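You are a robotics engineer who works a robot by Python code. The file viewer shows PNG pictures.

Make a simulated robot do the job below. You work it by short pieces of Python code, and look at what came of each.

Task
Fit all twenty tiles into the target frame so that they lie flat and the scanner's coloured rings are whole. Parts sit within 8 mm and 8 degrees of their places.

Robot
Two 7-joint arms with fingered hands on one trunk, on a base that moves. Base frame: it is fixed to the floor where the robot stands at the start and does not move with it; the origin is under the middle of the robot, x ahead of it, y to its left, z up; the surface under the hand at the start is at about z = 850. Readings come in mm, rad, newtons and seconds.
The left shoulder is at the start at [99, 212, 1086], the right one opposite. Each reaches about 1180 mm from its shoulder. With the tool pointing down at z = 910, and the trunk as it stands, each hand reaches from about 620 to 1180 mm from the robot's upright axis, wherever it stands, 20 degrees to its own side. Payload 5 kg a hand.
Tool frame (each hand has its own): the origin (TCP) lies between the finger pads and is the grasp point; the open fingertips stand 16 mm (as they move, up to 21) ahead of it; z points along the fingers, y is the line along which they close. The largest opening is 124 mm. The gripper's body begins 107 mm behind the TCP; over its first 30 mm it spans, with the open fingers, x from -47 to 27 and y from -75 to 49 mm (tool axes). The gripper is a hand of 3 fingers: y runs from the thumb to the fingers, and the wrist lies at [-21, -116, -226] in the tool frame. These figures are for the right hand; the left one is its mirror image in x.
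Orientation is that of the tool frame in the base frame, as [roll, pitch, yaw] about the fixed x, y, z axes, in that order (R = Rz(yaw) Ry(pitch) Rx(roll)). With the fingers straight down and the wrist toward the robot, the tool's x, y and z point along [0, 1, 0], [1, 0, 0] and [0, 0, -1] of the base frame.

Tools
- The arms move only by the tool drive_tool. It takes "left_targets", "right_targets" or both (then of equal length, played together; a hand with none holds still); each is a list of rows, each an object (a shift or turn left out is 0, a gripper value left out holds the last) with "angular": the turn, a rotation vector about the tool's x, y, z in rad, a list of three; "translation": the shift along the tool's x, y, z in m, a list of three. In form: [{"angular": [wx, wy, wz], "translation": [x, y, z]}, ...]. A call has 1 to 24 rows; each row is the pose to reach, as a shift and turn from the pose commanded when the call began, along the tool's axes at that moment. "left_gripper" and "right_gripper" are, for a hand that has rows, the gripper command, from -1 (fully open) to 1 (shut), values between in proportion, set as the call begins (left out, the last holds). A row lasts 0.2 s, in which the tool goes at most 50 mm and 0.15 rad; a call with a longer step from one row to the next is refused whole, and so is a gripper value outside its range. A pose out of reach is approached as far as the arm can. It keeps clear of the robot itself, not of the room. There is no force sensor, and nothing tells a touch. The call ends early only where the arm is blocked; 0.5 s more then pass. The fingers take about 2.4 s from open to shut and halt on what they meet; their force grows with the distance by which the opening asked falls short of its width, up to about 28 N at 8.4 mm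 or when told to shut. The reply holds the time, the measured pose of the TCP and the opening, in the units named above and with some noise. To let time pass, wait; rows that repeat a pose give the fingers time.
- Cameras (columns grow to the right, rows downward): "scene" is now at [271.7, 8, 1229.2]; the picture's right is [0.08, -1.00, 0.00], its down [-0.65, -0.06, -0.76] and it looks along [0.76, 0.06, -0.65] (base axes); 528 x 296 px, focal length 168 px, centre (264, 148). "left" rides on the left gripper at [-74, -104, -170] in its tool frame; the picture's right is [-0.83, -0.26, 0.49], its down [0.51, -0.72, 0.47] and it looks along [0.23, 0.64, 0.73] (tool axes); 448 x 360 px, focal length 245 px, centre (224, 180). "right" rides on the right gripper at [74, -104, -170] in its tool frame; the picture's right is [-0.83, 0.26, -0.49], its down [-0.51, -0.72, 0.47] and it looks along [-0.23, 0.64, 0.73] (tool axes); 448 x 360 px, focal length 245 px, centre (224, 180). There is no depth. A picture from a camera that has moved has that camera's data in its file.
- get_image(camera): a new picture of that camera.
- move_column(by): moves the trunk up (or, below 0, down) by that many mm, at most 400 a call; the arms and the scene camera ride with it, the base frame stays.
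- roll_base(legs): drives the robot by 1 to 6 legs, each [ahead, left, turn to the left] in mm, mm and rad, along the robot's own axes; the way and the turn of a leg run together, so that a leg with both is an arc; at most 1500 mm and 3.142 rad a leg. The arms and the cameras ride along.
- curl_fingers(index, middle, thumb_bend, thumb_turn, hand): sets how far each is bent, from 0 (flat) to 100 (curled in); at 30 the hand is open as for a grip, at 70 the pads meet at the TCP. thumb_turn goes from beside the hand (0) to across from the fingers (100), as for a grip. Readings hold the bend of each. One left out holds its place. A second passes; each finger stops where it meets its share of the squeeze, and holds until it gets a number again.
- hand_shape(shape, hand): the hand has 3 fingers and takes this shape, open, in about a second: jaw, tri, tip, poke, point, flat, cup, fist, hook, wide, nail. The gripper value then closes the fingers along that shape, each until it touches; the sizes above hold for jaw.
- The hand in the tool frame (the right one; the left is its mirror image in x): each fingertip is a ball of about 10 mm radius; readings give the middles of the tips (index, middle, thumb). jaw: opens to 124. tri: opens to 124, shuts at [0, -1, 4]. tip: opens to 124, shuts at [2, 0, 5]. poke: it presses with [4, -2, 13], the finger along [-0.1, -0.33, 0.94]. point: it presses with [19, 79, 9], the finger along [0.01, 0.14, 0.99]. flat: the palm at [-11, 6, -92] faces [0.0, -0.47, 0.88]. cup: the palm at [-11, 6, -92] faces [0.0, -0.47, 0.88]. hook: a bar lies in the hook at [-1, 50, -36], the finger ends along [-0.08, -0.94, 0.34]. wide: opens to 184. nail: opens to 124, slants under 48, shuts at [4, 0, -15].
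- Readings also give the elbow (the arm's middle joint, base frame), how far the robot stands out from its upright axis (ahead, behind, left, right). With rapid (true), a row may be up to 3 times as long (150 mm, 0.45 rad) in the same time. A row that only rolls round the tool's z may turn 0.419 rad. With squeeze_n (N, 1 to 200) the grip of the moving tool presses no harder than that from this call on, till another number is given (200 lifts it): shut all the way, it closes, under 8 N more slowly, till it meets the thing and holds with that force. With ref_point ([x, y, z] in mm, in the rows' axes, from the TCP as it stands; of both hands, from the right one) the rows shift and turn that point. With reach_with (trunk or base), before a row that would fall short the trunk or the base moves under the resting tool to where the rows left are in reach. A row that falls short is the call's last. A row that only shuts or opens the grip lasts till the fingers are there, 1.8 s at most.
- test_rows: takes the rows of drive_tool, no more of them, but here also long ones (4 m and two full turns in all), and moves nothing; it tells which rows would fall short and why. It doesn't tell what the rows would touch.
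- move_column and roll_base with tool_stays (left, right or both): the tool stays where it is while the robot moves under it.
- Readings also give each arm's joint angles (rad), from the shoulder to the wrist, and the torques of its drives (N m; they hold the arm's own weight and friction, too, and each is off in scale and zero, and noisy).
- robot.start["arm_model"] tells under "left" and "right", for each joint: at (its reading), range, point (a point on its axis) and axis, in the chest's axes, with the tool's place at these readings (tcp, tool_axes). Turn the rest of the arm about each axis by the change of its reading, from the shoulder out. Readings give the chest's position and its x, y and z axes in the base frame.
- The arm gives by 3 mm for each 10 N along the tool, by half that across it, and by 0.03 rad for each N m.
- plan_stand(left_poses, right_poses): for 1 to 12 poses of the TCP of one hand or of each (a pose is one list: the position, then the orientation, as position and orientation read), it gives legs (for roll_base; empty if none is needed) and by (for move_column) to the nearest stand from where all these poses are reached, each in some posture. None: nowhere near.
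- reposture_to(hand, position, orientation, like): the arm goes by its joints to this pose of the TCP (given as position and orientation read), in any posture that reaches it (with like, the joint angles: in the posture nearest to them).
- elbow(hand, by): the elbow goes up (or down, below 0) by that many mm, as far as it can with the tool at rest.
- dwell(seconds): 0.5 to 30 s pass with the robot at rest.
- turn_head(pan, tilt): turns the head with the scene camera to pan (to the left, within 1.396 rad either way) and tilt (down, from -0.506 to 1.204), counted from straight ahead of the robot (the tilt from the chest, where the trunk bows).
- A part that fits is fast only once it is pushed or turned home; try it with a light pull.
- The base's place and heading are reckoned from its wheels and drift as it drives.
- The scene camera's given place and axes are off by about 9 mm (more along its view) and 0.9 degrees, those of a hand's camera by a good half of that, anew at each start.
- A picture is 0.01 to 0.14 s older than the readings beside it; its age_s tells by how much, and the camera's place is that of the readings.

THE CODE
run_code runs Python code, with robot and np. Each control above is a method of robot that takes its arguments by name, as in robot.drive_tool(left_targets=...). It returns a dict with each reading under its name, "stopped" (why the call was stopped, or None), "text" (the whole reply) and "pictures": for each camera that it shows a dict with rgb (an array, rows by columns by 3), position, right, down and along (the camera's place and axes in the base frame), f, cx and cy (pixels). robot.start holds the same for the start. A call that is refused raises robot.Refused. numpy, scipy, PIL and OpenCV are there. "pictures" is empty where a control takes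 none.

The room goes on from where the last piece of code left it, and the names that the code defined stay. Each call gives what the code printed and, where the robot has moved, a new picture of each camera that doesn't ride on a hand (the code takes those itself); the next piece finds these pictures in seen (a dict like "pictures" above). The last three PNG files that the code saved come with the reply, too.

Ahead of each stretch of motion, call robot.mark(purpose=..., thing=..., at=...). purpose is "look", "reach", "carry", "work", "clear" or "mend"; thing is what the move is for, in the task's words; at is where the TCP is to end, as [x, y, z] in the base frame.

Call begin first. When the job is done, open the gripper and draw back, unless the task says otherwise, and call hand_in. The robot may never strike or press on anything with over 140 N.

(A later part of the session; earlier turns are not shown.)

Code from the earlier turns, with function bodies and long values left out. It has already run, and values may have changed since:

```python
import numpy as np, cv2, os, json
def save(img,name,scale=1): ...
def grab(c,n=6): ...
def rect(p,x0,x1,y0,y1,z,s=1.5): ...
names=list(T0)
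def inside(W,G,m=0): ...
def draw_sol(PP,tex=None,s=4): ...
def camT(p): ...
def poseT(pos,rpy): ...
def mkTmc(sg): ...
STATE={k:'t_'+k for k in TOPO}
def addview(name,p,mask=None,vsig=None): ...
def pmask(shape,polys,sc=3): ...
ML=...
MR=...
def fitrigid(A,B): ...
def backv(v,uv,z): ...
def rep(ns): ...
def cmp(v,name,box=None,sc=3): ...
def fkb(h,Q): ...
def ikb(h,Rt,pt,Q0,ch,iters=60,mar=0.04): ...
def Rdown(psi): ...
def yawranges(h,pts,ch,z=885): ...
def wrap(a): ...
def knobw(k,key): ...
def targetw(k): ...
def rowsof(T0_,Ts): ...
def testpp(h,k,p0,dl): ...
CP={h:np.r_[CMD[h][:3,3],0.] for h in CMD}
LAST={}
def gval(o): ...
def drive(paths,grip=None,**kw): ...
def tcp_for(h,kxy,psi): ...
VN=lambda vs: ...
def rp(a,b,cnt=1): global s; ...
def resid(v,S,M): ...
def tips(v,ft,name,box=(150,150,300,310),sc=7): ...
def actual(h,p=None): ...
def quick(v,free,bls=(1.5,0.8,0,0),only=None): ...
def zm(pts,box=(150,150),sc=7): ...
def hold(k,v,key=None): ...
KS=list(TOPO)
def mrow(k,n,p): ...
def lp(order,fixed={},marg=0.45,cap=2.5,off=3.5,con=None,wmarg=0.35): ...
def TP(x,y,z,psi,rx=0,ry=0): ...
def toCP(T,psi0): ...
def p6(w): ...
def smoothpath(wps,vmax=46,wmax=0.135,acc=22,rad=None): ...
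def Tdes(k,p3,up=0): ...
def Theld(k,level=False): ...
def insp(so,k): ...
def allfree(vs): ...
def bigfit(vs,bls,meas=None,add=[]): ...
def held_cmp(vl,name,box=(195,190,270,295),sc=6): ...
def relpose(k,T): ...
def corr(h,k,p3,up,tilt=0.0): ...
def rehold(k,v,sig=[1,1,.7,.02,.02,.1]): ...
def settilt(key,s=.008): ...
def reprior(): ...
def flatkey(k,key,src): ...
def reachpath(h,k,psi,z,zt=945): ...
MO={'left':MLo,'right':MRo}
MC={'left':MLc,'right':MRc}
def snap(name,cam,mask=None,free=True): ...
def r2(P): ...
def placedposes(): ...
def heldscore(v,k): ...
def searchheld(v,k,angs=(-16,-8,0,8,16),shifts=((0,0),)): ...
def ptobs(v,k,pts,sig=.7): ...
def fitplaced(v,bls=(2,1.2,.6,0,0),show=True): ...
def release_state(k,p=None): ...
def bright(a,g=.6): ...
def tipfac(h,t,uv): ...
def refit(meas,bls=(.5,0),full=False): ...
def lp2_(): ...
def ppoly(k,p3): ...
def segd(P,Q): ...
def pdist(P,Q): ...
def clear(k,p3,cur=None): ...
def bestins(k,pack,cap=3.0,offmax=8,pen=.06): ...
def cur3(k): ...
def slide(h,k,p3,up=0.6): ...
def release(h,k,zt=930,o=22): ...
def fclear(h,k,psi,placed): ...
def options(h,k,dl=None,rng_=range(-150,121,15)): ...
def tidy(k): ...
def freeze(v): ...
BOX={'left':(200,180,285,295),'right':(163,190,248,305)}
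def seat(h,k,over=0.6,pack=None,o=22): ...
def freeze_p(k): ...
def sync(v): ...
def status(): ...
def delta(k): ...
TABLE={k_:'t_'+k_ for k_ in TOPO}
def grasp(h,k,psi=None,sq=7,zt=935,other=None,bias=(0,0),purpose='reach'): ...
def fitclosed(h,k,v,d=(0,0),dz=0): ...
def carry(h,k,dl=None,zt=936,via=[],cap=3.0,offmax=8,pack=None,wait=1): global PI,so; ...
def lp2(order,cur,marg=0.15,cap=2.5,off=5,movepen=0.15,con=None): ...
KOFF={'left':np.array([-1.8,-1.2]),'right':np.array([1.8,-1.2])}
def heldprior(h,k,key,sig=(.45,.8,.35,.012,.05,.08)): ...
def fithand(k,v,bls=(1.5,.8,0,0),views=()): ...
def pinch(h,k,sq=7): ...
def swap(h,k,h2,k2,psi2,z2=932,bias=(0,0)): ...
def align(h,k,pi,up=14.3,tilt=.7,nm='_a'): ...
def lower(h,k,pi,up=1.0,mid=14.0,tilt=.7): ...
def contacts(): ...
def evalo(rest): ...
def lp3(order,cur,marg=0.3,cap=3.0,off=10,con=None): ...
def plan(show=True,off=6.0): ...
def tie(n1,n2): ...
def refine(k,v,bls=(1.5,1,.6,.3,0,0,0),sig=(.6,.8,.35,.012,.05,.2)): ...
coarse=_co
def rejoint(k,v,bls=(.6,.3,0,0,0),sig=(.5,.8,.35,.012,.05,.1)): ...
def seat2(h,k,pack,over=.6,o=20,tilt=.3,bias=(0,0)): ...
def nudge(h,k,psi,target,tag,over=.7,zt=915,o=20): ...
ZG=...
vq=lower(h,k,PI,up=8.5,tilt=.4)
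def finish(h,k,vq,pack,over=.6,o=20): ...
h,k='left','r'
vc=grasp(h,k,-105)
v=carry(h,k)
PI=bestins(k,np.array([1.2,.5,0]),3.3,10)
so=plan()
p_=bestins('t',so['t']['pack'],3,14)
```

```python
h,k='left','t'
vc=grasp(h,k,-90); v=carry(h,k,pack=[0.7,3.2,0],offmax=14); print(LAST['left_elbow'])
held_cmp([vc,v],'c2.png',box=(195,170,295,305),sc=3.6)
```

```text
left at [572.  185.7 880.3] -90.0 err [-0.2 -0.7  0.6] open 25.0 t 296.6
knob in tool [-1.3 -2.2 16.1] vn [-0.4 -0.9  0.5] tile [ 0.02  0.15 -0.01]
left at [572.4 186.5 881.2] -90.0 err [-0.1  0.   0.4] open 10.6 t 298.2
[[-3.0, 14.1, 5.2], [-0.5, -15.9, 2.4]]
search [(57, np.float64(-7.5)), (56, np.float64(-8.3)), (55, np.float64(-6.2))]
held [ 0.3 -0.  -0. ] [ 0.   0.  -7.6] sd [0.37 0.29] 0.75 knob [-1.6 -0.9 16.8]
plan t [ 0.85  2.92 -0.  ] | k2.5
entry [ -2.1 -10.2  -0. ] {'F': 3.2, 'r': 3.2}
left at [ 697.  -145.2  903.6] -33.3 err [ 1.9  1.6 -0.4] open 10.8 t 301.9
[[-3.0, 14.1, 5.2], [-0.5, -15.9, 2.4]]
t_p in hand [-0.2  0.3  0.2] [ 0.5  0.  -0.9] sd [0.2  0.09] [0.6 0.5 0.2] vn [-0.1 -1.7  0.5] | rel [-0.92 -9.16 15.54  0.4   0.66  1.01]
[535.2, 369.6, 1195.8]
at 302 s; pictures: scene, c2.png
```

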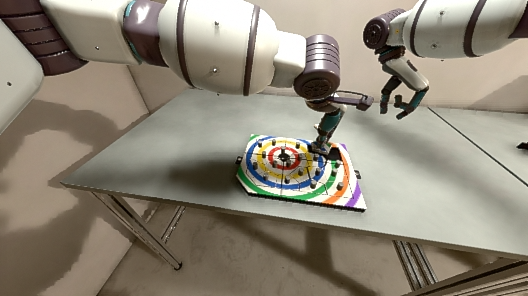

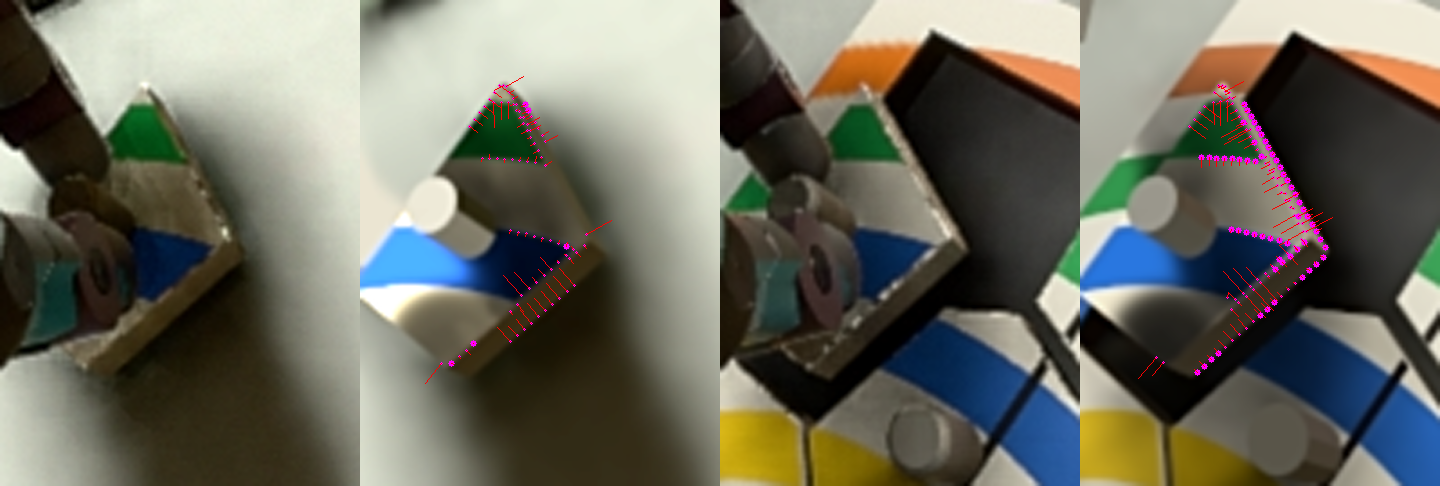

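```python
tie('r_t','t_p'); seat(h,k,over=.6,pack=[0.5,3.6,0],o=20)
refit([VIEWS[n] for n in ('t_g','t_p','t_t')],(0,0)); sync(VIEWS['t_t']); status()
p_=bestins('k',np.zeros(3),3,14); print(p_,clear('k',p_))
```

```text
left at [ 695.7 -146.   889.1] -34.3 err [-0.1  0.5  0.8] open 10.8 t 303.1
t_q in hand [-0.3 -0.2  0.1] [ 0.9 -0.2 -1.6] sd [0.23 0.11] [0.5 0.5 0.3] vn [0.4 0.1 0.6] | rel [ -4.23 -11.34   2.47  -0.03   0.56   0.88]
clear {'F': 4.82, 'r': 1.78}
left at [ 701.7 -130.8  887.2] -35.2 err [-1. -1.  1.] open 9.0 t 304.6
t_r in hand [-1.1 -0.2  0.2] [ 0.5 -1.  -2.6] sd [0.22 0.1 ] [0.5 0.5 0.2] vn [ 0.6 -0.2 -0.5] | rel [ 0.54  2.94  0.21 -0.81  0.57  0.72]
left at [ 701.7 -130.8  930. ] -35.2 err [ 2.2 -0.2  0.4] open 17.8 t 307.3
t_t vn [-0.8 -0.4  1. ] c 0.8 1.2 0.0 (sd0.4); j 0.9 3.2 -0.1 (sd0.1); t 0.7 3.3 -0.1 (sd0.1); l -2.3 -0.7 0.0 (sd0.1); o -1.8 -0.4 -0.3 (sd0.1); a -1.0 -0.8 0.4 (sd0.1); i 1.0 2.4 -0.2 (sd0.1); s -0.7 3.4 1.4 (sd0.1); r -1.5 3.8 0.3 (sd0.1); p -1.4 -1.1 0.0 (sd0.1); e -1.1 2.1 -0.1 (sd0.6)
0.318 calL [0.9 2.9 3.5] calR [-0.4 -4.  -0.4] zt [852.6] pF [650.552 -30.556  -0.069] gap [0.41 1.13] fh [17.1  6. ] th [11.3]
f(0.0,0.3,0.4) c(0.8,1.1,0.1) j(0.8,3.3,-0.1) t(0.8,3.4,-0.0) l(-2.3,-0.7,0.0) o(-1.9,-0.4,-0.3) a(-1.1,-0.8,0.4) m(-0.8,1.3,0.9) h(-0.8,2.6,0.1) b(-0.1,1.5,-0.2) n(-0.5,1.0,0.0) g(-0.3,0.3,1.2) i(1.0,2.4,-0.2) s(-0.7,3.4,1.4) r(-1.5,3.8,0.4) p(-1.4,-1.1,0.0) e(-1.1,2.1,-0.1) d(-1.3,2.5,0.2) q(-0.5,1.5,0.1)
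[-1.014  1.017 -0.   ] {'F': 2.14, 't': 3.7, 'l': 2.18, 'r': 3.43}
at 307 s; pictures: scene, v.png
```

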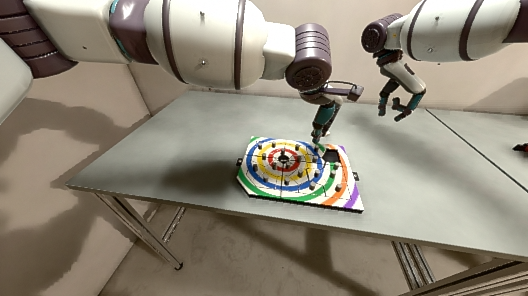

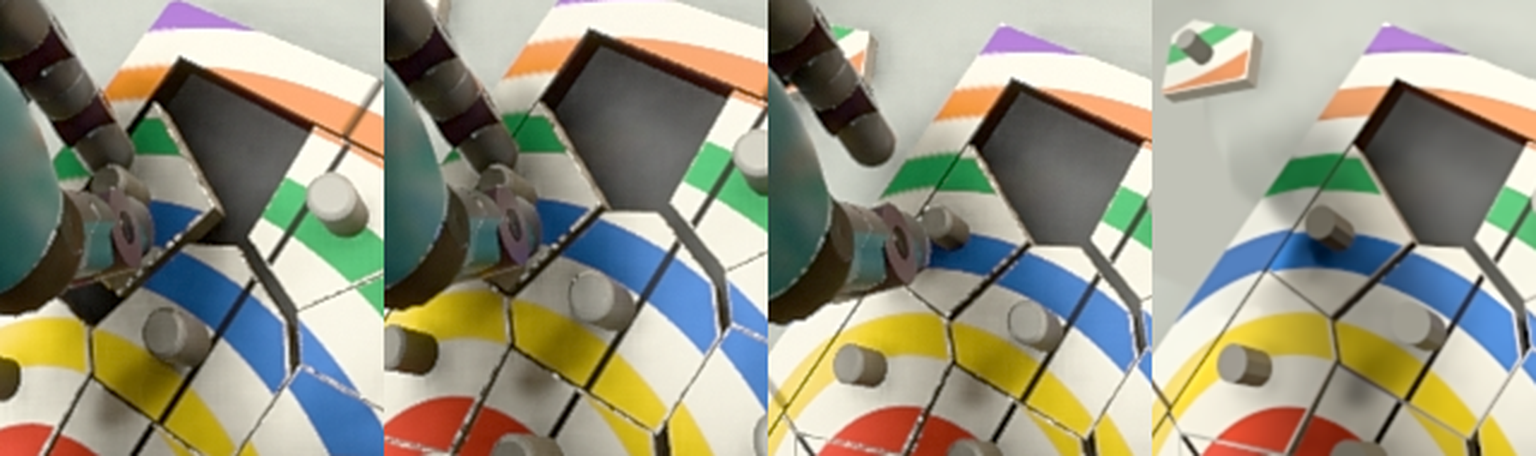

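```python
h,k='right','k'; psi=np.radians(-130); print(np.degrees(delta(k)))
p2=smoothpath([CP['left'],[690,230,1010,np.radians(-60)]],acc=(20,20))
xy=tcp_for(h,knobw(k,STATE[k]),psi)-np.array([.8,1.0]); robot.mark(purpose='reach',thing='tile k',at=[xy[0],xy[1],ZG])
p=smoothpath([CP[h],np.r_[xy,935,psi],np.r_[xy,ZG,psi]],acc=(22,8),rad=[(45,25)]); p=np.r_[np.repeat(CP[h][None],4,0),p]
drive({'left':p2,h:p},{h:gval(28)})
vc=pinch(h,k)
held_cmp([vc],'c2.png',box=BOX[h],sc=4)
```

```text
145.52425842141088
left at [ 690.  230. 1010.] -60.0 err [ 1.3  0.7 -0.5] open 17.8 t 310.4
right at [ 839.3 -181.5  880.3] -130.0 err [1.9 2.1 1.1] open 27.2 t 310.4
knob in tool [ 1.6 -1.6 16.8] vn [-0.4 -1.1 -0.3] tile [-0.11 -0.13 -0.  ]
right at [ 839.5 -181.2  880.3] -130.0 err [1.6 1.4 1.3] open 8.1 t 312.6
[[2.7, 13.9, 6.1], [0.3, -15.5, 3.0]]
search [(184, np.float64(0.1)), (184, np.float64(0.1)), (153, np.float64(1.0))]
held [ 0.78 -0.41  0.01] [ 0.  -0.   0.4] sd [0.21 0.19] 0.6 knob [ 0.9 -0.9 16.9]
at 313 s; pictures: scene, c2.png
```

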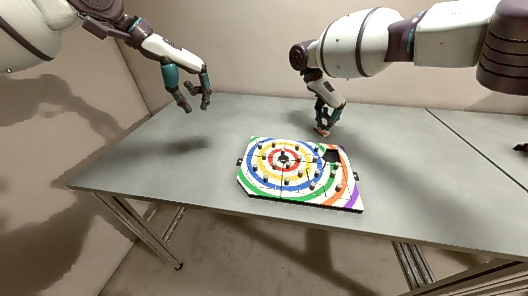

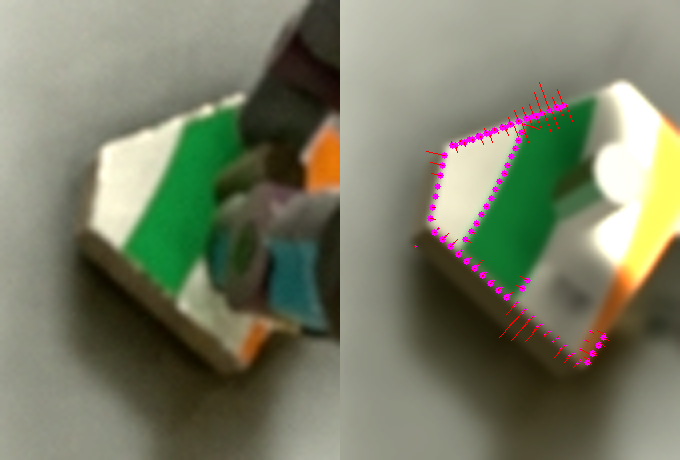

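```python
def plan(show=True,off=6.0): return {'k':dict(pack=np.array([-1.,1.3,0]),ins=np.zeros(2),cl=2)}
v=carry(h,k,pack=[-1.0,1.4,0]); status()
held_cmp([vc,v],'c2.png',box=(150,180,250,315),sc=3.6)
```

```text
entry [-1.   1.4  0. ] {'F': 2.15, 't': 3.34, 'l': 2.19, 'r': 3.09}
right at [ 681.6 -179.8  903.8] 15.1 err [-0.1  2.2 -0.1] open 0.1 t 319.1
[[4.5, 4.4, 5.2], [-1.0, -10.9, 4.3]]
Traceback (most recent call last):
  File "code98", line 3, in <module>
    v=carry(h,k,pack=[-1.0,1.4,0]); status()
  File "code57", line 19, in carry
    r=drive({h:np.r_[np.repeat(CP[h][None],wait,0),p]}); print(r[h+'_fingertips'][::2]); assert r[h+'_opening']>3
                                                                                                ^^^^^^^^^^^^^^^^^
AssertionError
at 319 s; pictures: scene
```

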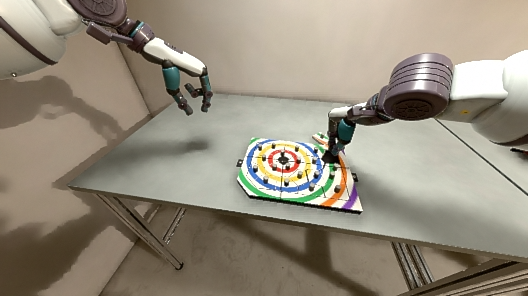

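```python
ps=grab('scene',2); pl_=grab('left',1); pr2=grab('right',1)
save(ps['rgb'][115:190,280:370].astype(np.uint8),'v.png',9)
save(np.concatenate([pl_['rgb'],pr2['rgb']],1).astype(np.uint8),'v2.png',2)
```

```text
at 322 s; pictures: v.png, v2.png
```

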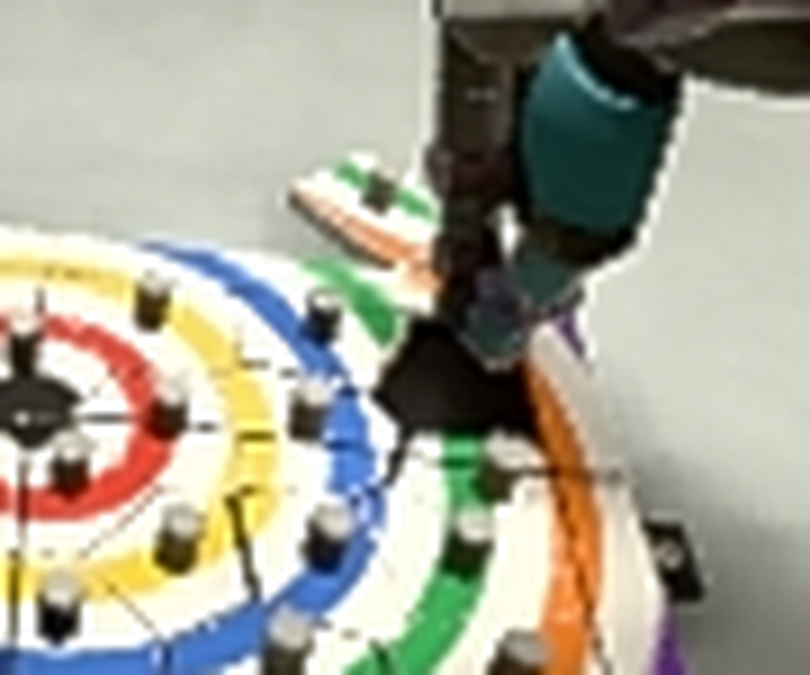

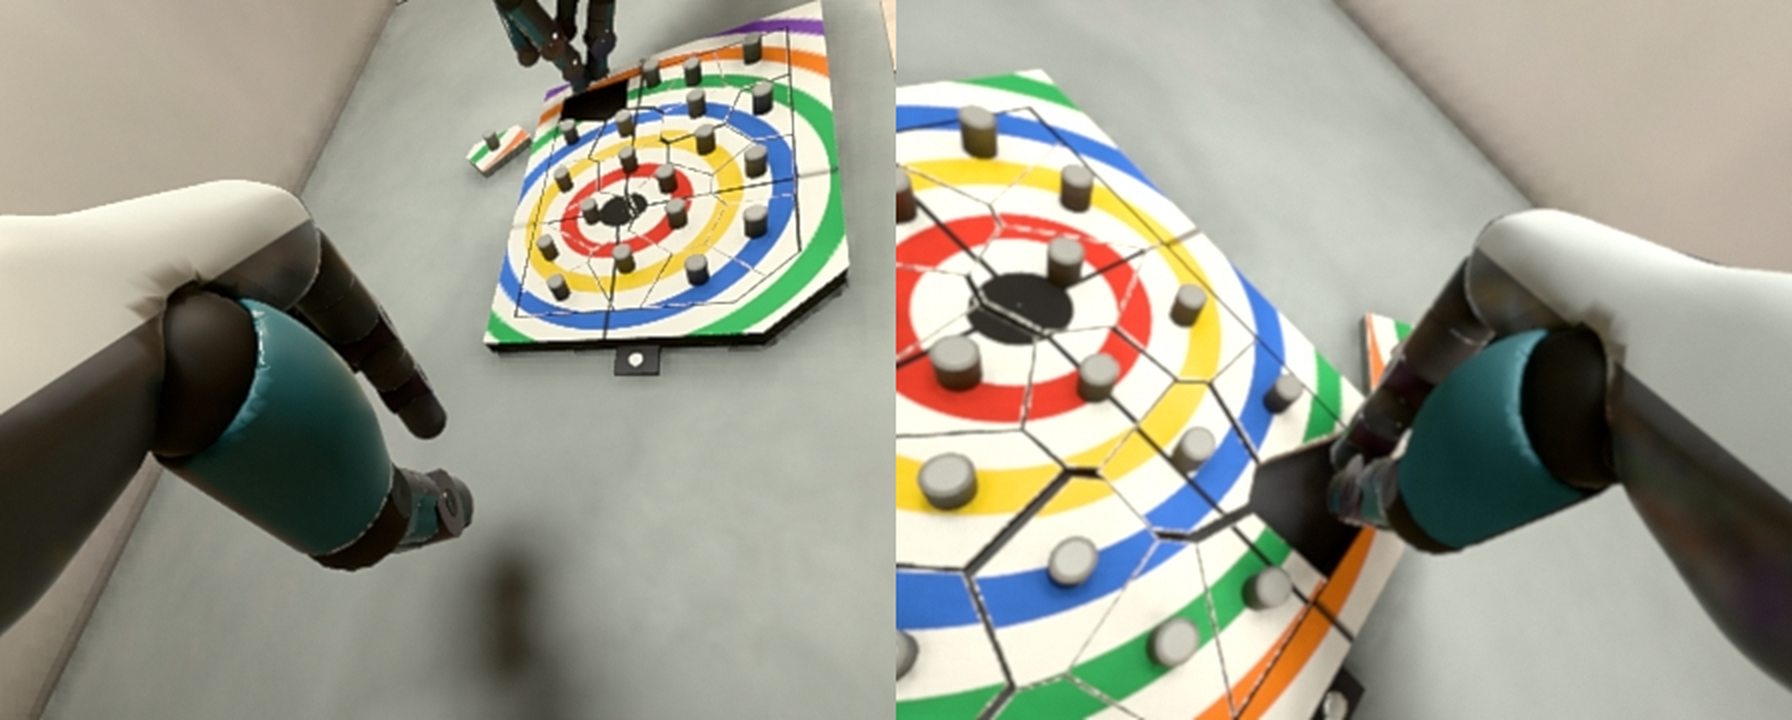

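```python
VIEWS.pop('k_c'); v=VIEWS.pop('k_g'); STATE['k']='t_k2'; TABLE['k']='t_k2'
vl=addview('L1',pl_,MO['left']|pmask((360,448),[[(490*1.5,0),(625*1.5,0),(615*1.5,85*1.5),(570*1.5,95*1.5),(510*1.5,70*1.5)]]),[.8,.8,.8,.001,.001,.001])
vr=addview('R1',pr2,MO['right']|MC['right'],[.8,.8,.8,.001,.001,.001])
c0=backv(vl,(494/2,147/2),864); setp('t_k2',[c0[0],c0[1],X['t_k'][2]],[20,20,3]); print(c0)
oth=[j for j in STATE if j!='k']
quick(vl,['vn_L1'],(1.5,.8,0),only=oth); quick(vr,['vn_R1'],(1.5,.8,0),only=oth); res=[]
for a in np.radians(np.arange(-60,61,6)):
    X['t_k2'][:]=[c0[0],c0[1],X['t_k'][2]+a]; o=coarse(vl,['k'],5); res.append((round(o['k'][1],1),a,o['k'][0]))
res.sort(key=lambda x:x[0]); e,a,sh=res[0]; print(res[:3]); X['t_k2'][:]=[c0[0],c0[1],X['t_k'][2]+a]; c1=knobw('k','t_k2'); X['t_k2'][:2]+=backv(vl,pr(vl,ap(inv(Tcam(vl)),c1))+sh,c1[2])[:2]-c1[:2]
for bl in (1.5,1,.5,0,0):
    measure(vl,bl); measure(vr,bl); ba([vl,vr],['t_k2','vn_L1','vn_R1'],2)
print(X['t_k2'],np.degrees(delta('k')),'gap to frame',ap(inv(Tframe())@Tobj('k','t_k2'),np.c_[poly('k'),np.zeros(5)])[:,0].min()-X['fr'][0]-X['rim'][0])
held_cmp([vl],'c2.png',box=(225,45,285,100),sc=9)
pl=[s_ for s_ in STATE.values() if s_[0]=='p']
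for p_ in pl: PR[p_]=(np.r_[X[p_][:2],0,0,0,X[p_][5]],np.array([.7,.7,.02,.0005,.0005,.02]))
for bl in (0,0): measure(vl,bl); measure(vr,bl); ba([vl,vr],pl+['t_k2','vn_L1','vn_R1'],2)
status(); freeze(vl); freeze(vr)
options('right','k',rng_=range(-160,-99,10)); options('right','k',dl=delta('k')-2*np.pi,rng_=range(20,61,10))
```

```text
[ 792.672 -176.448  864.   ]
[(np.float64(16.4), np.float64(0.10471975511965978), array([2., 1.])), (np.float64(17.3), np.float64(0.0), array([2., 1.])), (np.float64(18.5), np.float64(0.20943951023931956), array([1., 1.]))]
[ 788.138 -169.893   -2.523] 140.59848827011595 gap to frame 10.110931977289798
f(0.1,0.3,0.4) c(0.8,1.5,0.4) j(0.9,3.3,-0.2) t(0.9,3.3,-0.0) l(-2.1,-0.7,0.1) o(-1.8,-0.4,-0.2) a(-1.0,-0.9,0.3) m(-0.7,1.3,0.3) h(-0.7,2.3,0.1) b(-0.0,1.3,0.2) n(-0.4,0.7,0.3) g(-0.3,0.3,0.8) i(1.1,2.2,-0.1) s(-0.6,3.3,1.4) r(-1.4,3.6,0.5) p(-1.2,-1.1,-0.2) e(-1.1,2.1,0.1) d(-1.4,2.4,0.2) q(-0.6,1.7,0.1)
k right turn 141: -160>-19(9) -150>-9(9) -140>1(9) -130>11(10) -120>21(12) -110>31(13) -100>41(10)
k right turn -219:
at 328 s; pictures: scene, c2.png
```

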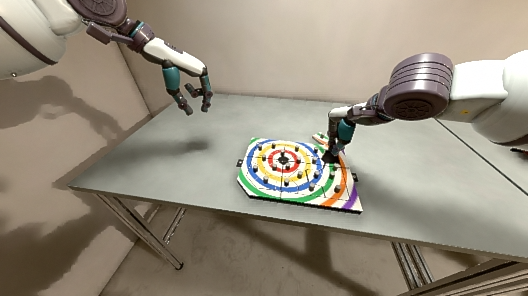

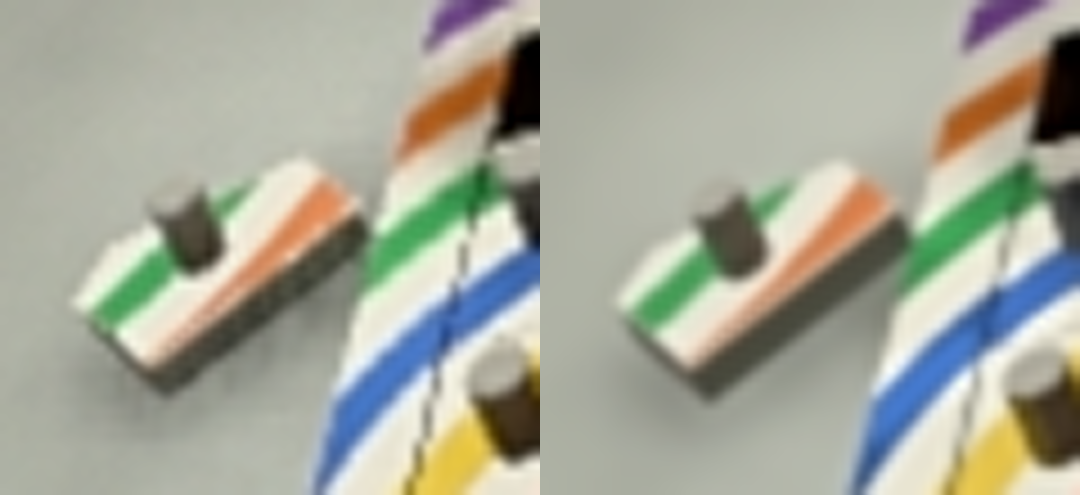

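```python
KOFF['right']=np.array([2.4,-1.0]); h,k='right','k'; psi=np.radians(-125)
xy=tcp_for(h,knobw(k,STATE[k]),psi)-np.array([1.2,1.0]); robot.mark(purpose='mend',thing='tile k',at=[xy[0],xy[1],ZG])
a=CP[h].copy(); a[2]=922
drive({h:smoothpath([CP[h],a,np.r_[xy,922,psi],np.r_[xy,ZG,psi]],acc=(14,8),rad=[(12,30),(30,20)])},{h:gval(28)})
v=snap('k_g',h,MO[h]); v['w']=.5; quick(v,['vn_k_g'],(2,1.2,.6,0),only=[j for j in STATE if j!='k']); quick(v,['t_k2'],(1.2,.6,0,0),only=['k']); quick(v,['vn_k_g','t_k2'],(0,))
o=ap(inv(Tmount(v)),knobw(k,'t_k2')); print(o,X['vn_k_g'],X['t_k2'],LAST['right_fingertips'])
tips(v,LAST['right_fingertips'][::2],'v.png',box=(160,170,290,300),sc=6)
```

```text
right at [ 787.2 -171.8  880.3] -125.0 err [ 0.1  0.5 -0.7] open 30.3 t 333.1
[ 4.151 -2.672 16.689] [ 0.812 -0.934  0.309  0.    -0.     0.   ] [ 788.7   -170.462   -2.528] [[2.0, 22.9, 5.3], [-12.9, -5.2, -56.9], [0.0, -25.9, 3.3]]
at 333 s; pictures: scene, v.png
```

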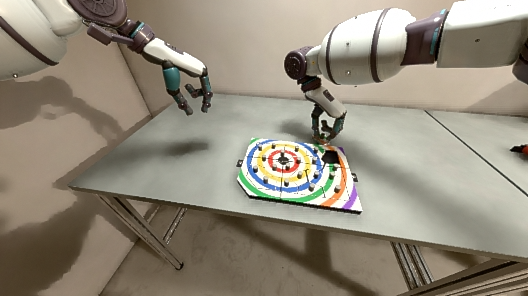

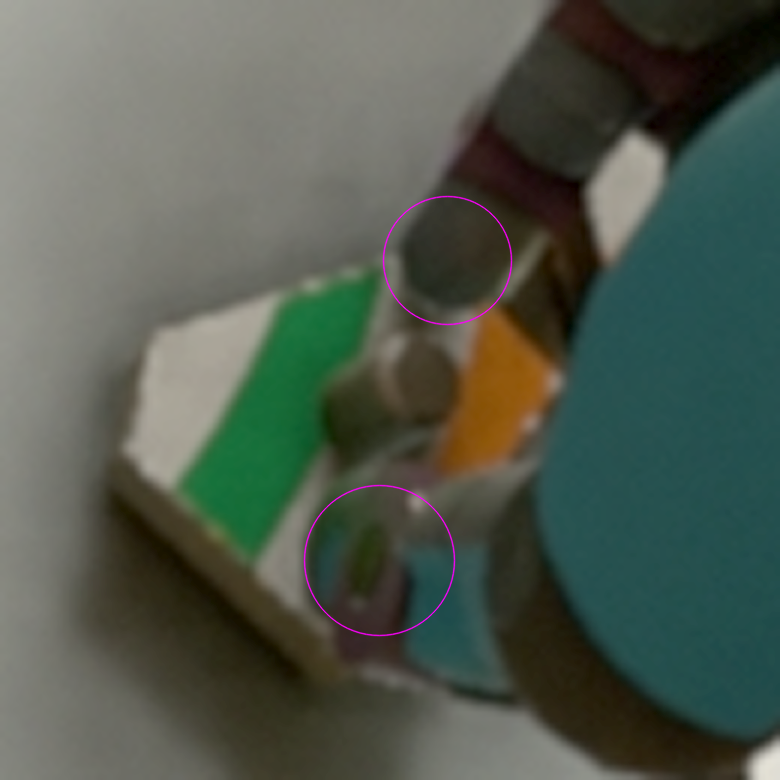

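```python
d=(o[:2]-KOFF[h])*.9; g=CP[h].copy(); g[:2]+=Rdown(g[3])[:2,:2]@d
r=drive({h:np.array([g]*9)},{h:1},squeeze_n=5); print(r[h+'_fingertips'][::2])
vc=snap('k_c',h,MC[h]); fitclosed(h,k,vc,d,0)
held_cmp([vc],'c2.png',box=BOX[h],sc=5)
```

```text
right at [ 789.4 -171.5  880.3] -125.0 err [ 0.2  1.  -0.4] open 5.2 t 335.2
[[3.4, 14.2, 6.0], [0.8, -16.0, 4.0]]
search [(176, np.float64(-0.3)), (174, np.float64(-0.1)), (172, np.float64(-0.2))]
held [ 0.09 -0.45  0.  ] [ 0.  -0.  -0.1] sd [0.23 0.18] 0.63 knob [ 2.2 -1.  16.7]
at 335 s; pictures: scene, c2.png
```

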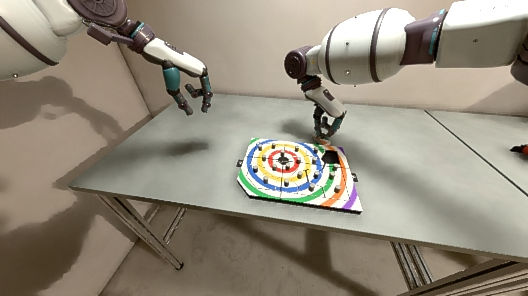

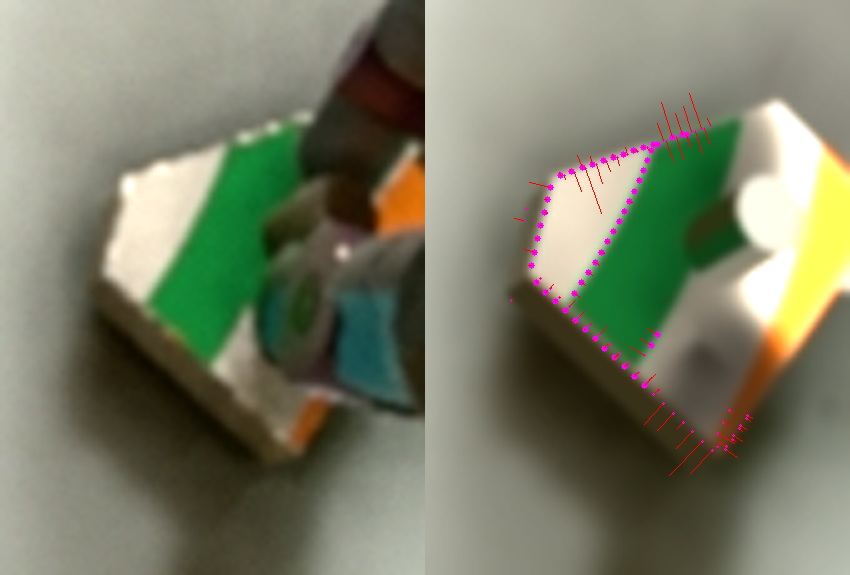

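```python
v=carry(h,k,pack=[-1.0,1.4,0],zt=930); status()
held_cmp([vc,v],'c2.png',box=(150,180,250,315),sc=3.6)
```

```text
entry [-1.   1.4 -0. ] {'F': 2.1, 't': 3.33, 'l': 2.06, 'r': 2.87}
right at [ 682.  -181.   903.6] 16.1 err [ 0.4  0.6 -0.2] open 4.1 t 341.0
[[3.4, 14.2, 6.0], [0.8, -16.2, 4.5]]
k_p in hand [0.8 0.4 0.2] [ 0.1 -1.2  2.1] sd [0.17 0.11] [0.6 0.4 0.3] vn [0.2 0.4 1.4] | rel [-0.72  2.41 16.83 -1.18 -0.49 -2.39]
f(-0.1,0.4,0.4) c(0.7,1.6,0.5) j(0.9,3.2,-0.1) t(0.8,3.3,-0.0) l(-2.1,-0.7,0.1) o(-1.8,-0.5,-0.2) a(-1.0,-0.9,0.1) m(-0.7,1.2,0.2) h(-0.7,2.3,0.1) b(-0.0,1.3,0.2) n(-0.4,0.7,0.3) g(-0.4,0.3,1.0) i(1.0,2.2,0.0) s(-0.6,3.2,1.3) r(-1.4,3.6,0.5) p(-1.2,-1.2,-0.2) e(-1.1,2.0,0.1) d(-1.4,2.3,0.2) q(-0.7,1.5,0.1)
at 341 s; pictures: scene, c2.png
```

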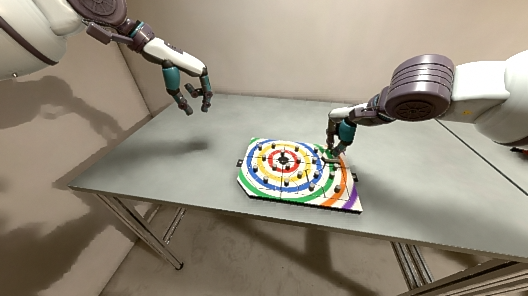

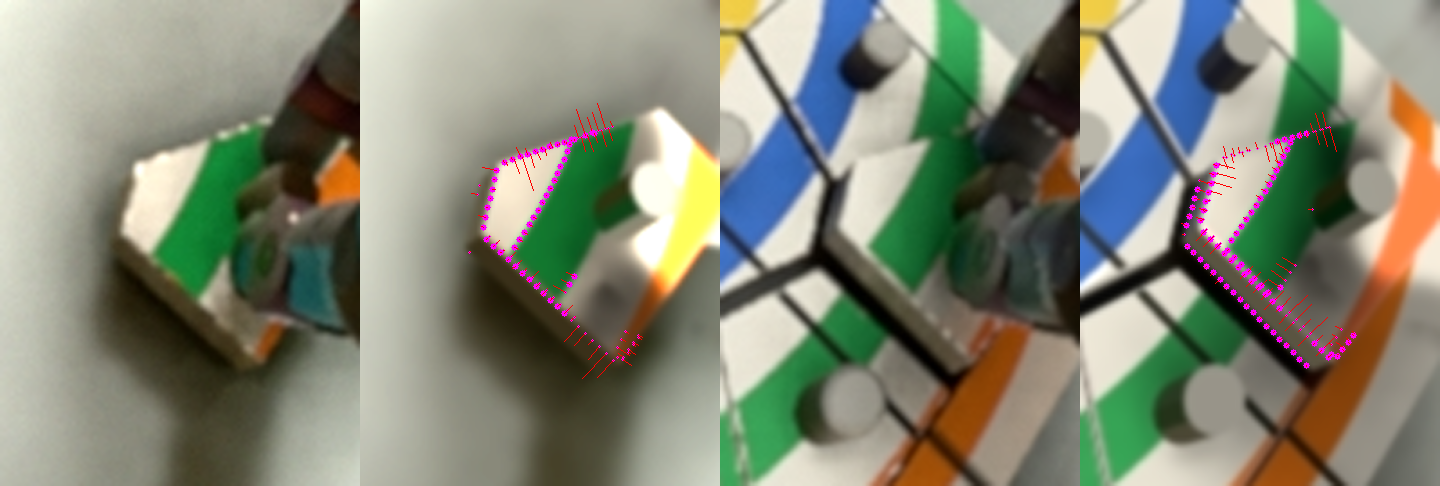

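```python
PI=np.array([-0.95,1.6,0]); print(clear(k,PI))
vq=lower(h,k,PI,up=8.0,tilt=.4)
held_cmp([vq],'c2.png',box=(150,180,250,315),sc=4.5)
```

```text
{'F': 2.08, 't': 3.05, 'l': 2.09, 'r': 2.69}
right at [ 681.8 -181.9  894.8] 18.5 err [ 1.4  1.1 -1.1] open 4.1 t 342.3
k_q in hand [0.8 0.1 0.1] [ 0.1 -0.1  2.1] sd [0.19 0.1 ] [0.6 0.5 0.3] vn [-0.   0.  -0.1] | rel [-1.4   1.98  7.57  0.29  0.53  0.18]
clear {'F': 2.47, 't': 2.97, 'l': 1.75, 'r': 2.21}
at 342 s; pictures: scene, c2.png
```

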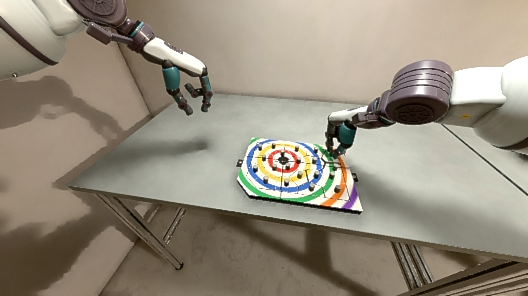

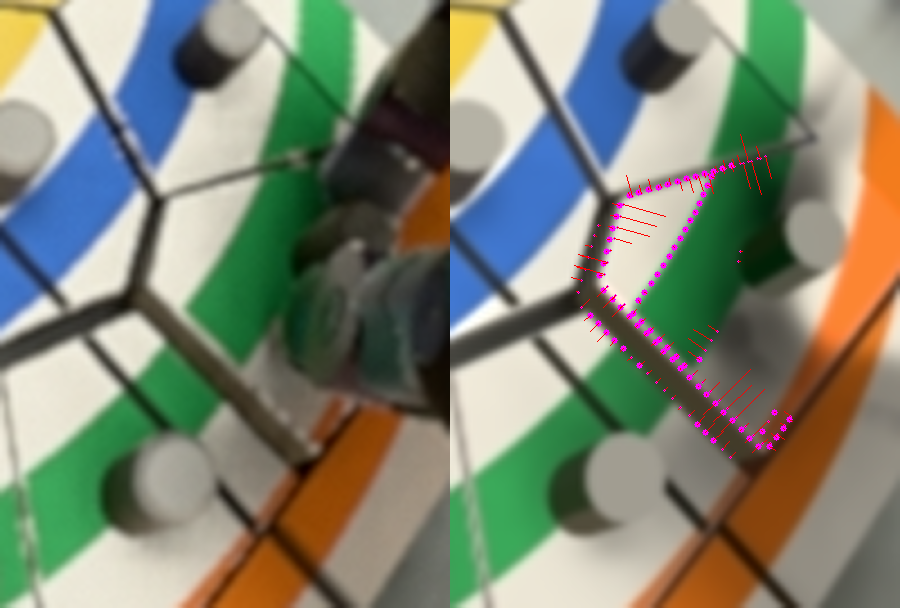

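```python
g=corr(h,k,np.array([-0.8,1.2,0]),0.6); robot.mark(purpose='carry',thing='tile k',at=g[:3].tolist())
drive({h:smoothpath([CP[h],g],acc=(4,2.5))}); vr=snap('k_r',h,MC[h]); fithand(k,vr)
p=relpose(k,Tobj(k,STATE[k])); assert p[2]<2.5,p
vt=release(h,k,o=22)
save(bright(np.concatenate([w[150:340,118:278] for w in (vr['rgb'],vt['rgb'],vt['syn'])],1),.75),'v.png',3)
```

```text
right at [ 682.4 -182.7  887.8] 18.3 err [-0.2  0.4 -0.4] open 4.1 t 343.2
k_r in hand [ 0.8  0.  -0.1] [-0.2  1.3  1.5] sd [0.24 0.1 ] [0.6 0.7 0.3] vn [ 0.7 -0.4  0.9] | rel [-1.01  0.91  1.26  1.66  0.71  0.74]
right at [ 682.4 -182.7  930. ] 18.3 err [ 0.4  0.8 -0.8] open 23.7 t 346.1
k_t vn [ 0.9 -0.6 -0.1] f -0.1 0.5 0.3 (sd0.1); c 0.6 1.6 0.4 (sd0.1); j 0.9 3.3 -0.1 (sd0.1); t 0.9 3.3 0.1 (sd0.1); k -0.4 0.5 0.3 (sd0.1); l -2.3 -0.7 -0.0 (sd0.1); o -2.0 -0.5 -0.3 (sd0.1); a -1.4 -0.5 0.5 (sd0.1); m -0.8 1.2 0.3 (sd0.1); g -0.5 0.3 1.2 (sd0.1); i 1.1 2.3 0.3 (sd0.1); s -0.6 3.3 1.4 (sd0.1); r -1.3 3.6 0.5 (sd0.1); p -1.4 -1.1 -0.2 (sd0.1); e -1.3 2.3 0.1 (sd0.1); d -1.5 2.4 0.1 (sd0.1); q -0.7 1.7 -0.0 (sd0.2)
at 346 s; pictures: scene, v.png
```

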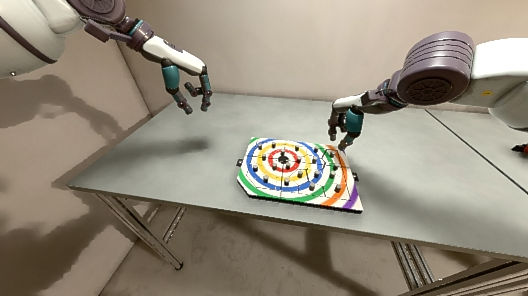

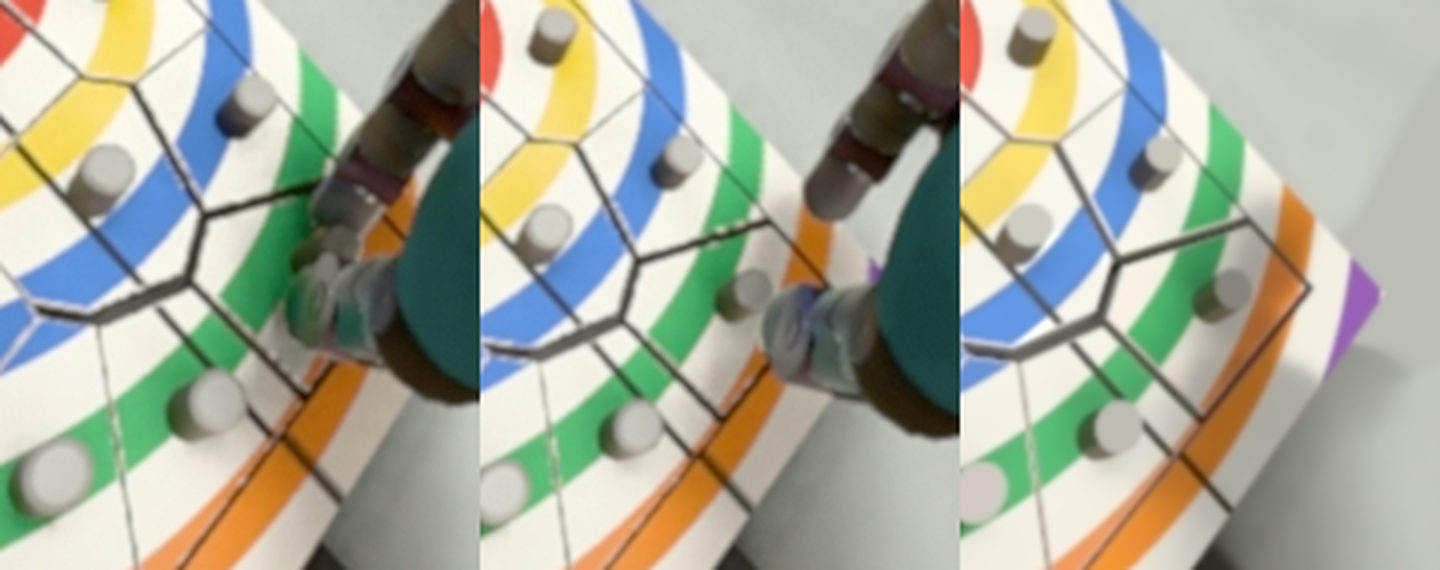

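```python
freeze(vt)
robot.mark(purpose='clear',thing='tile k',at=[660,-330,1020])
p=smoothpath([CP['right'],[660,-330,1020,np.radians(25)]],acc=(14,14)); p=np.r_[p,np.repeat(p[-1:],max(10-len(p),0),0)]
r=drive({'right':p,'left':CP['left'][None]},{'right':-1,'left':-1})
vl=snap('Lf','left',ML|MO['left']); vr=snap('Rf','right',MR|MO['right']); vs_=snap('Sf','scene')
m=np.ones((296,528),bool); m[132:218,230:345]=False; m[165:218,345:372]=False; vs_['mask']=m
vv=[vl,vr,vs_]
for v in vv: quick(v,['vn_'+v['name']],(1.5,.8,0))
pl=['p_'+j for j in KS]
for p_ in pl: PR[p_]=(X[p_].copy(),np.array([3,3,3,.1,.1,.1]))
for bl in (.5,0,0,0):
    for v in vv: measure(v,bl)
    e,sd=ba(vv,pl+VN(vv),2,cov=True)
for j in names: q=X['p_'+j]; print(j,'off %.1f mm  turn %.1f  height %.1f  tilt %.1f'%(np.hypot(*q[:2]),np.degrees(q[5]),q[2],np.degrees(np.hypot(*q[3:5]))),'sd z %.1f'%sd['p_'+j][2])
print('frame',X['pF'])
save(np.concatenate([vl['rgb'],vr['rgb']],1).astype(np.uint8),'v.png',1.8)
Tc=Tcam(vl); pp=dict(rgb=vl['rgb'],position=Tc[:3,3],right=Tc[:3,0],down=Tc[:3,1],along=Tc[:3,2],f=foc(vl),cx=224,cy=180)
save(rect(pp,490,770,-250,115,870.8,3),'v2.png')
```

```text
right at [ 660. -330. 1020.] 25.0 err [ 2.1  2.2 -0.4] open 111.6 t 348.4
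left at [ 690.  230. 1010.] -60.0 err [ 0.3  0.  -0.4] open 111.8 t 348.4
a off 1.0 mm  turn 0.2  height 0.2  tilt 0.7 sd z 0.1
b off 1.1 mm  turn 0.2  height -0.1  tilt 1.2 sd z 0.3
c off 1.7 mm  turn 0.5  height -0.1  tilt 0.7 sd z 0.1
d off 2.7 mm  turn 0.4  height 0.0  tilt 0.1 sd z 0.2
e off 2.2 mm  turn 0.2  height -0.0  tilt 0.5 sd z 0.1
f off 0.4 mm  turn 0.5  height 0.1  tilt 0.5 sd z 0.1
g off 0.6 mm  turn 0.6  height 0.1  tilt 0.4 sd z 0.1
h off 2.1 mm  turn -0.1  height -0.2  tilt 0.6 sd z 0.2
i off 2.5 mm  turn 0.2  height -0.2  tilt 0.3 sd z 0.1
j off 3.2 mm  turn -0.4  height -0.0  tilt 0.7 sd z 0.1
k off 0.5 mm  turn 0.2  height 0.1  tilt 0.7 sd z 0.1
l off 2.3 mm  turn -0.1  height 0.3  tilt 0.6 sd z 0.2
m off 1.1 mm  turn 0.3  height -0.1  tilt 1.1 sd z 0.2
n off 0.8 mm  turn 0.7  height 0.0  tilt 1.0 sd z 0.3
o off 1.5 mm  turn -0.2  height 0.0  tilt 0.8 sd z 0.1
p off 1.5 mm  turn -0.3  height 0.0  tilt 0.7 sd z 0.1
q off 1.7 mm  turn 0.2  height -0.2  tilt 0.2 sd z 0.3
r off 3.8 mm  turn 0.6  height 0.1  tilt 0.3 sd z 0.1
s off 3.4 mm  turn 1.4  height -0.0  tilt 0.5 sd z 0.1
t off 3.4 mm  turn -0.0  height 0.1  tilt 0.9 sd z 0.1
frame [650.552 -30.556  -0.069]
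at 349 s; pictures: scene, v.png, v2.png
```

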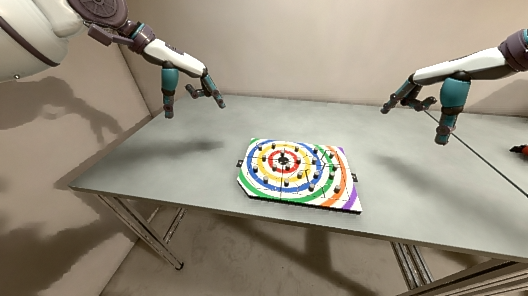

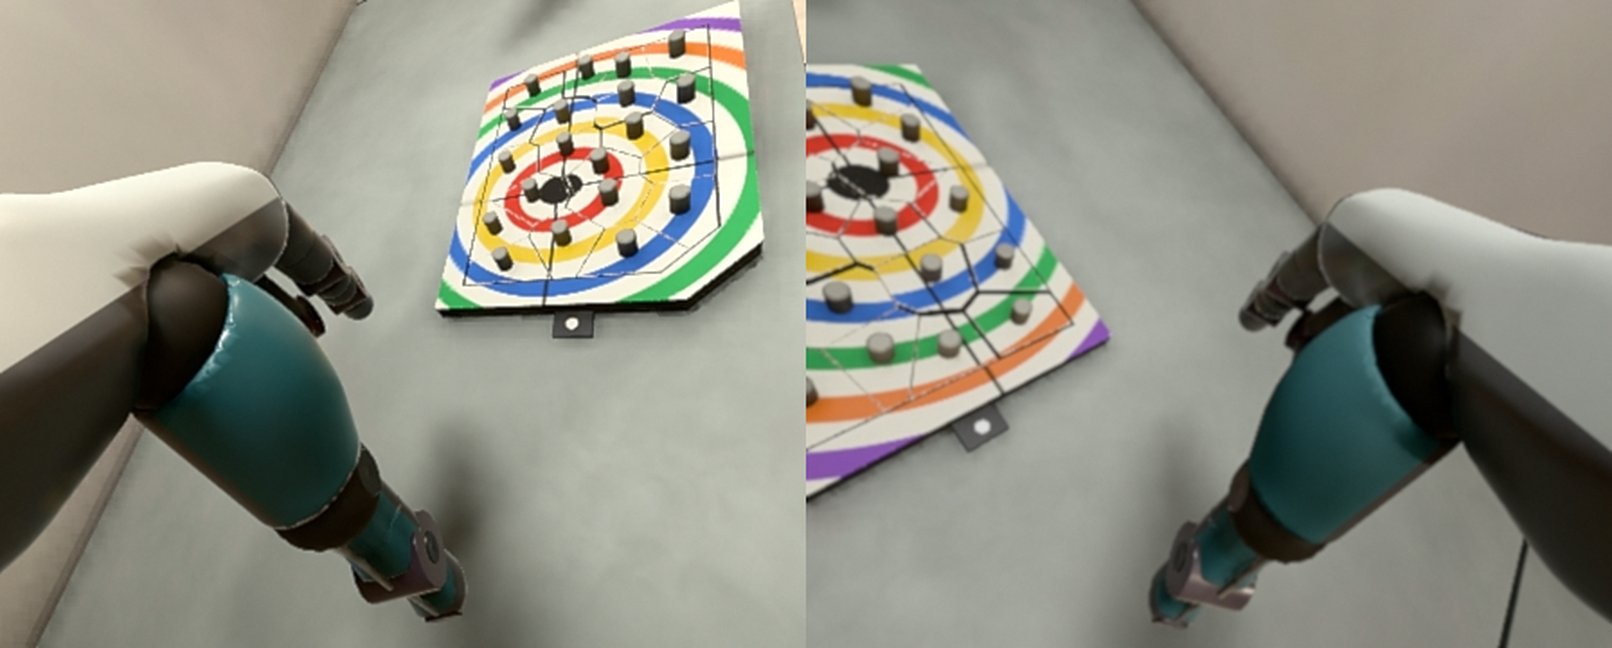

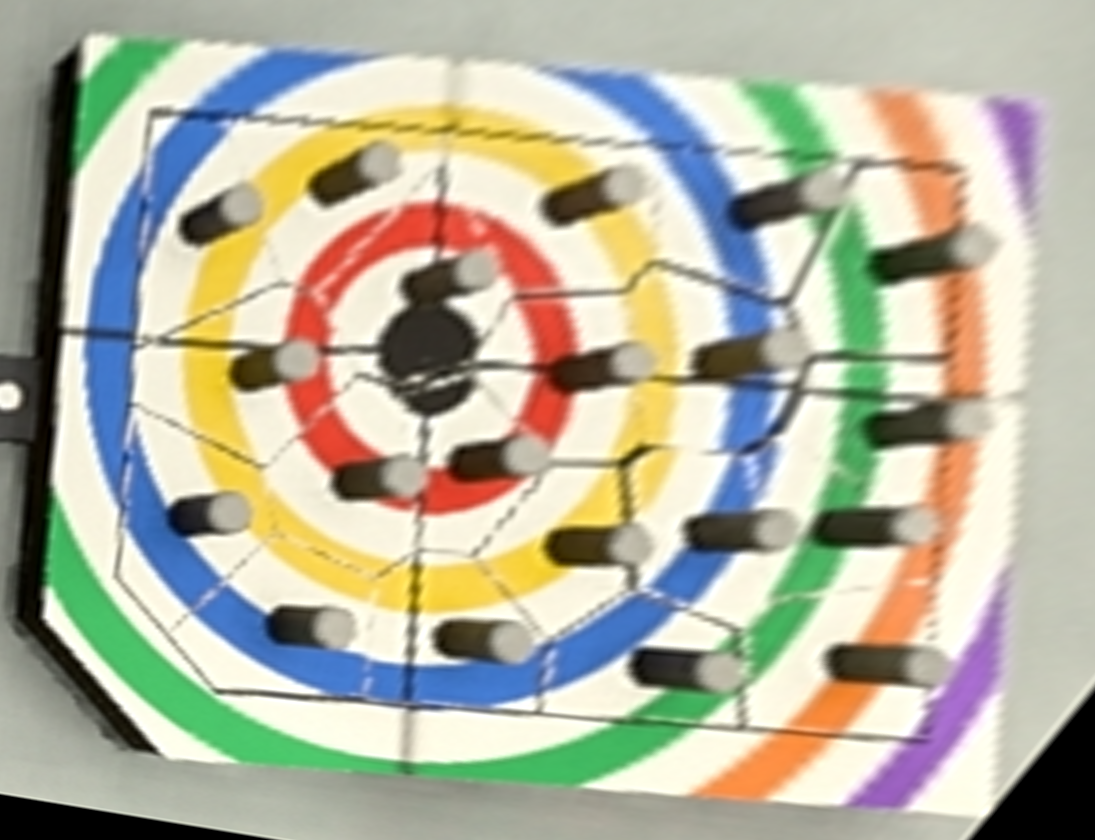

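Request:
hand_in()

```text
Handed in.
```

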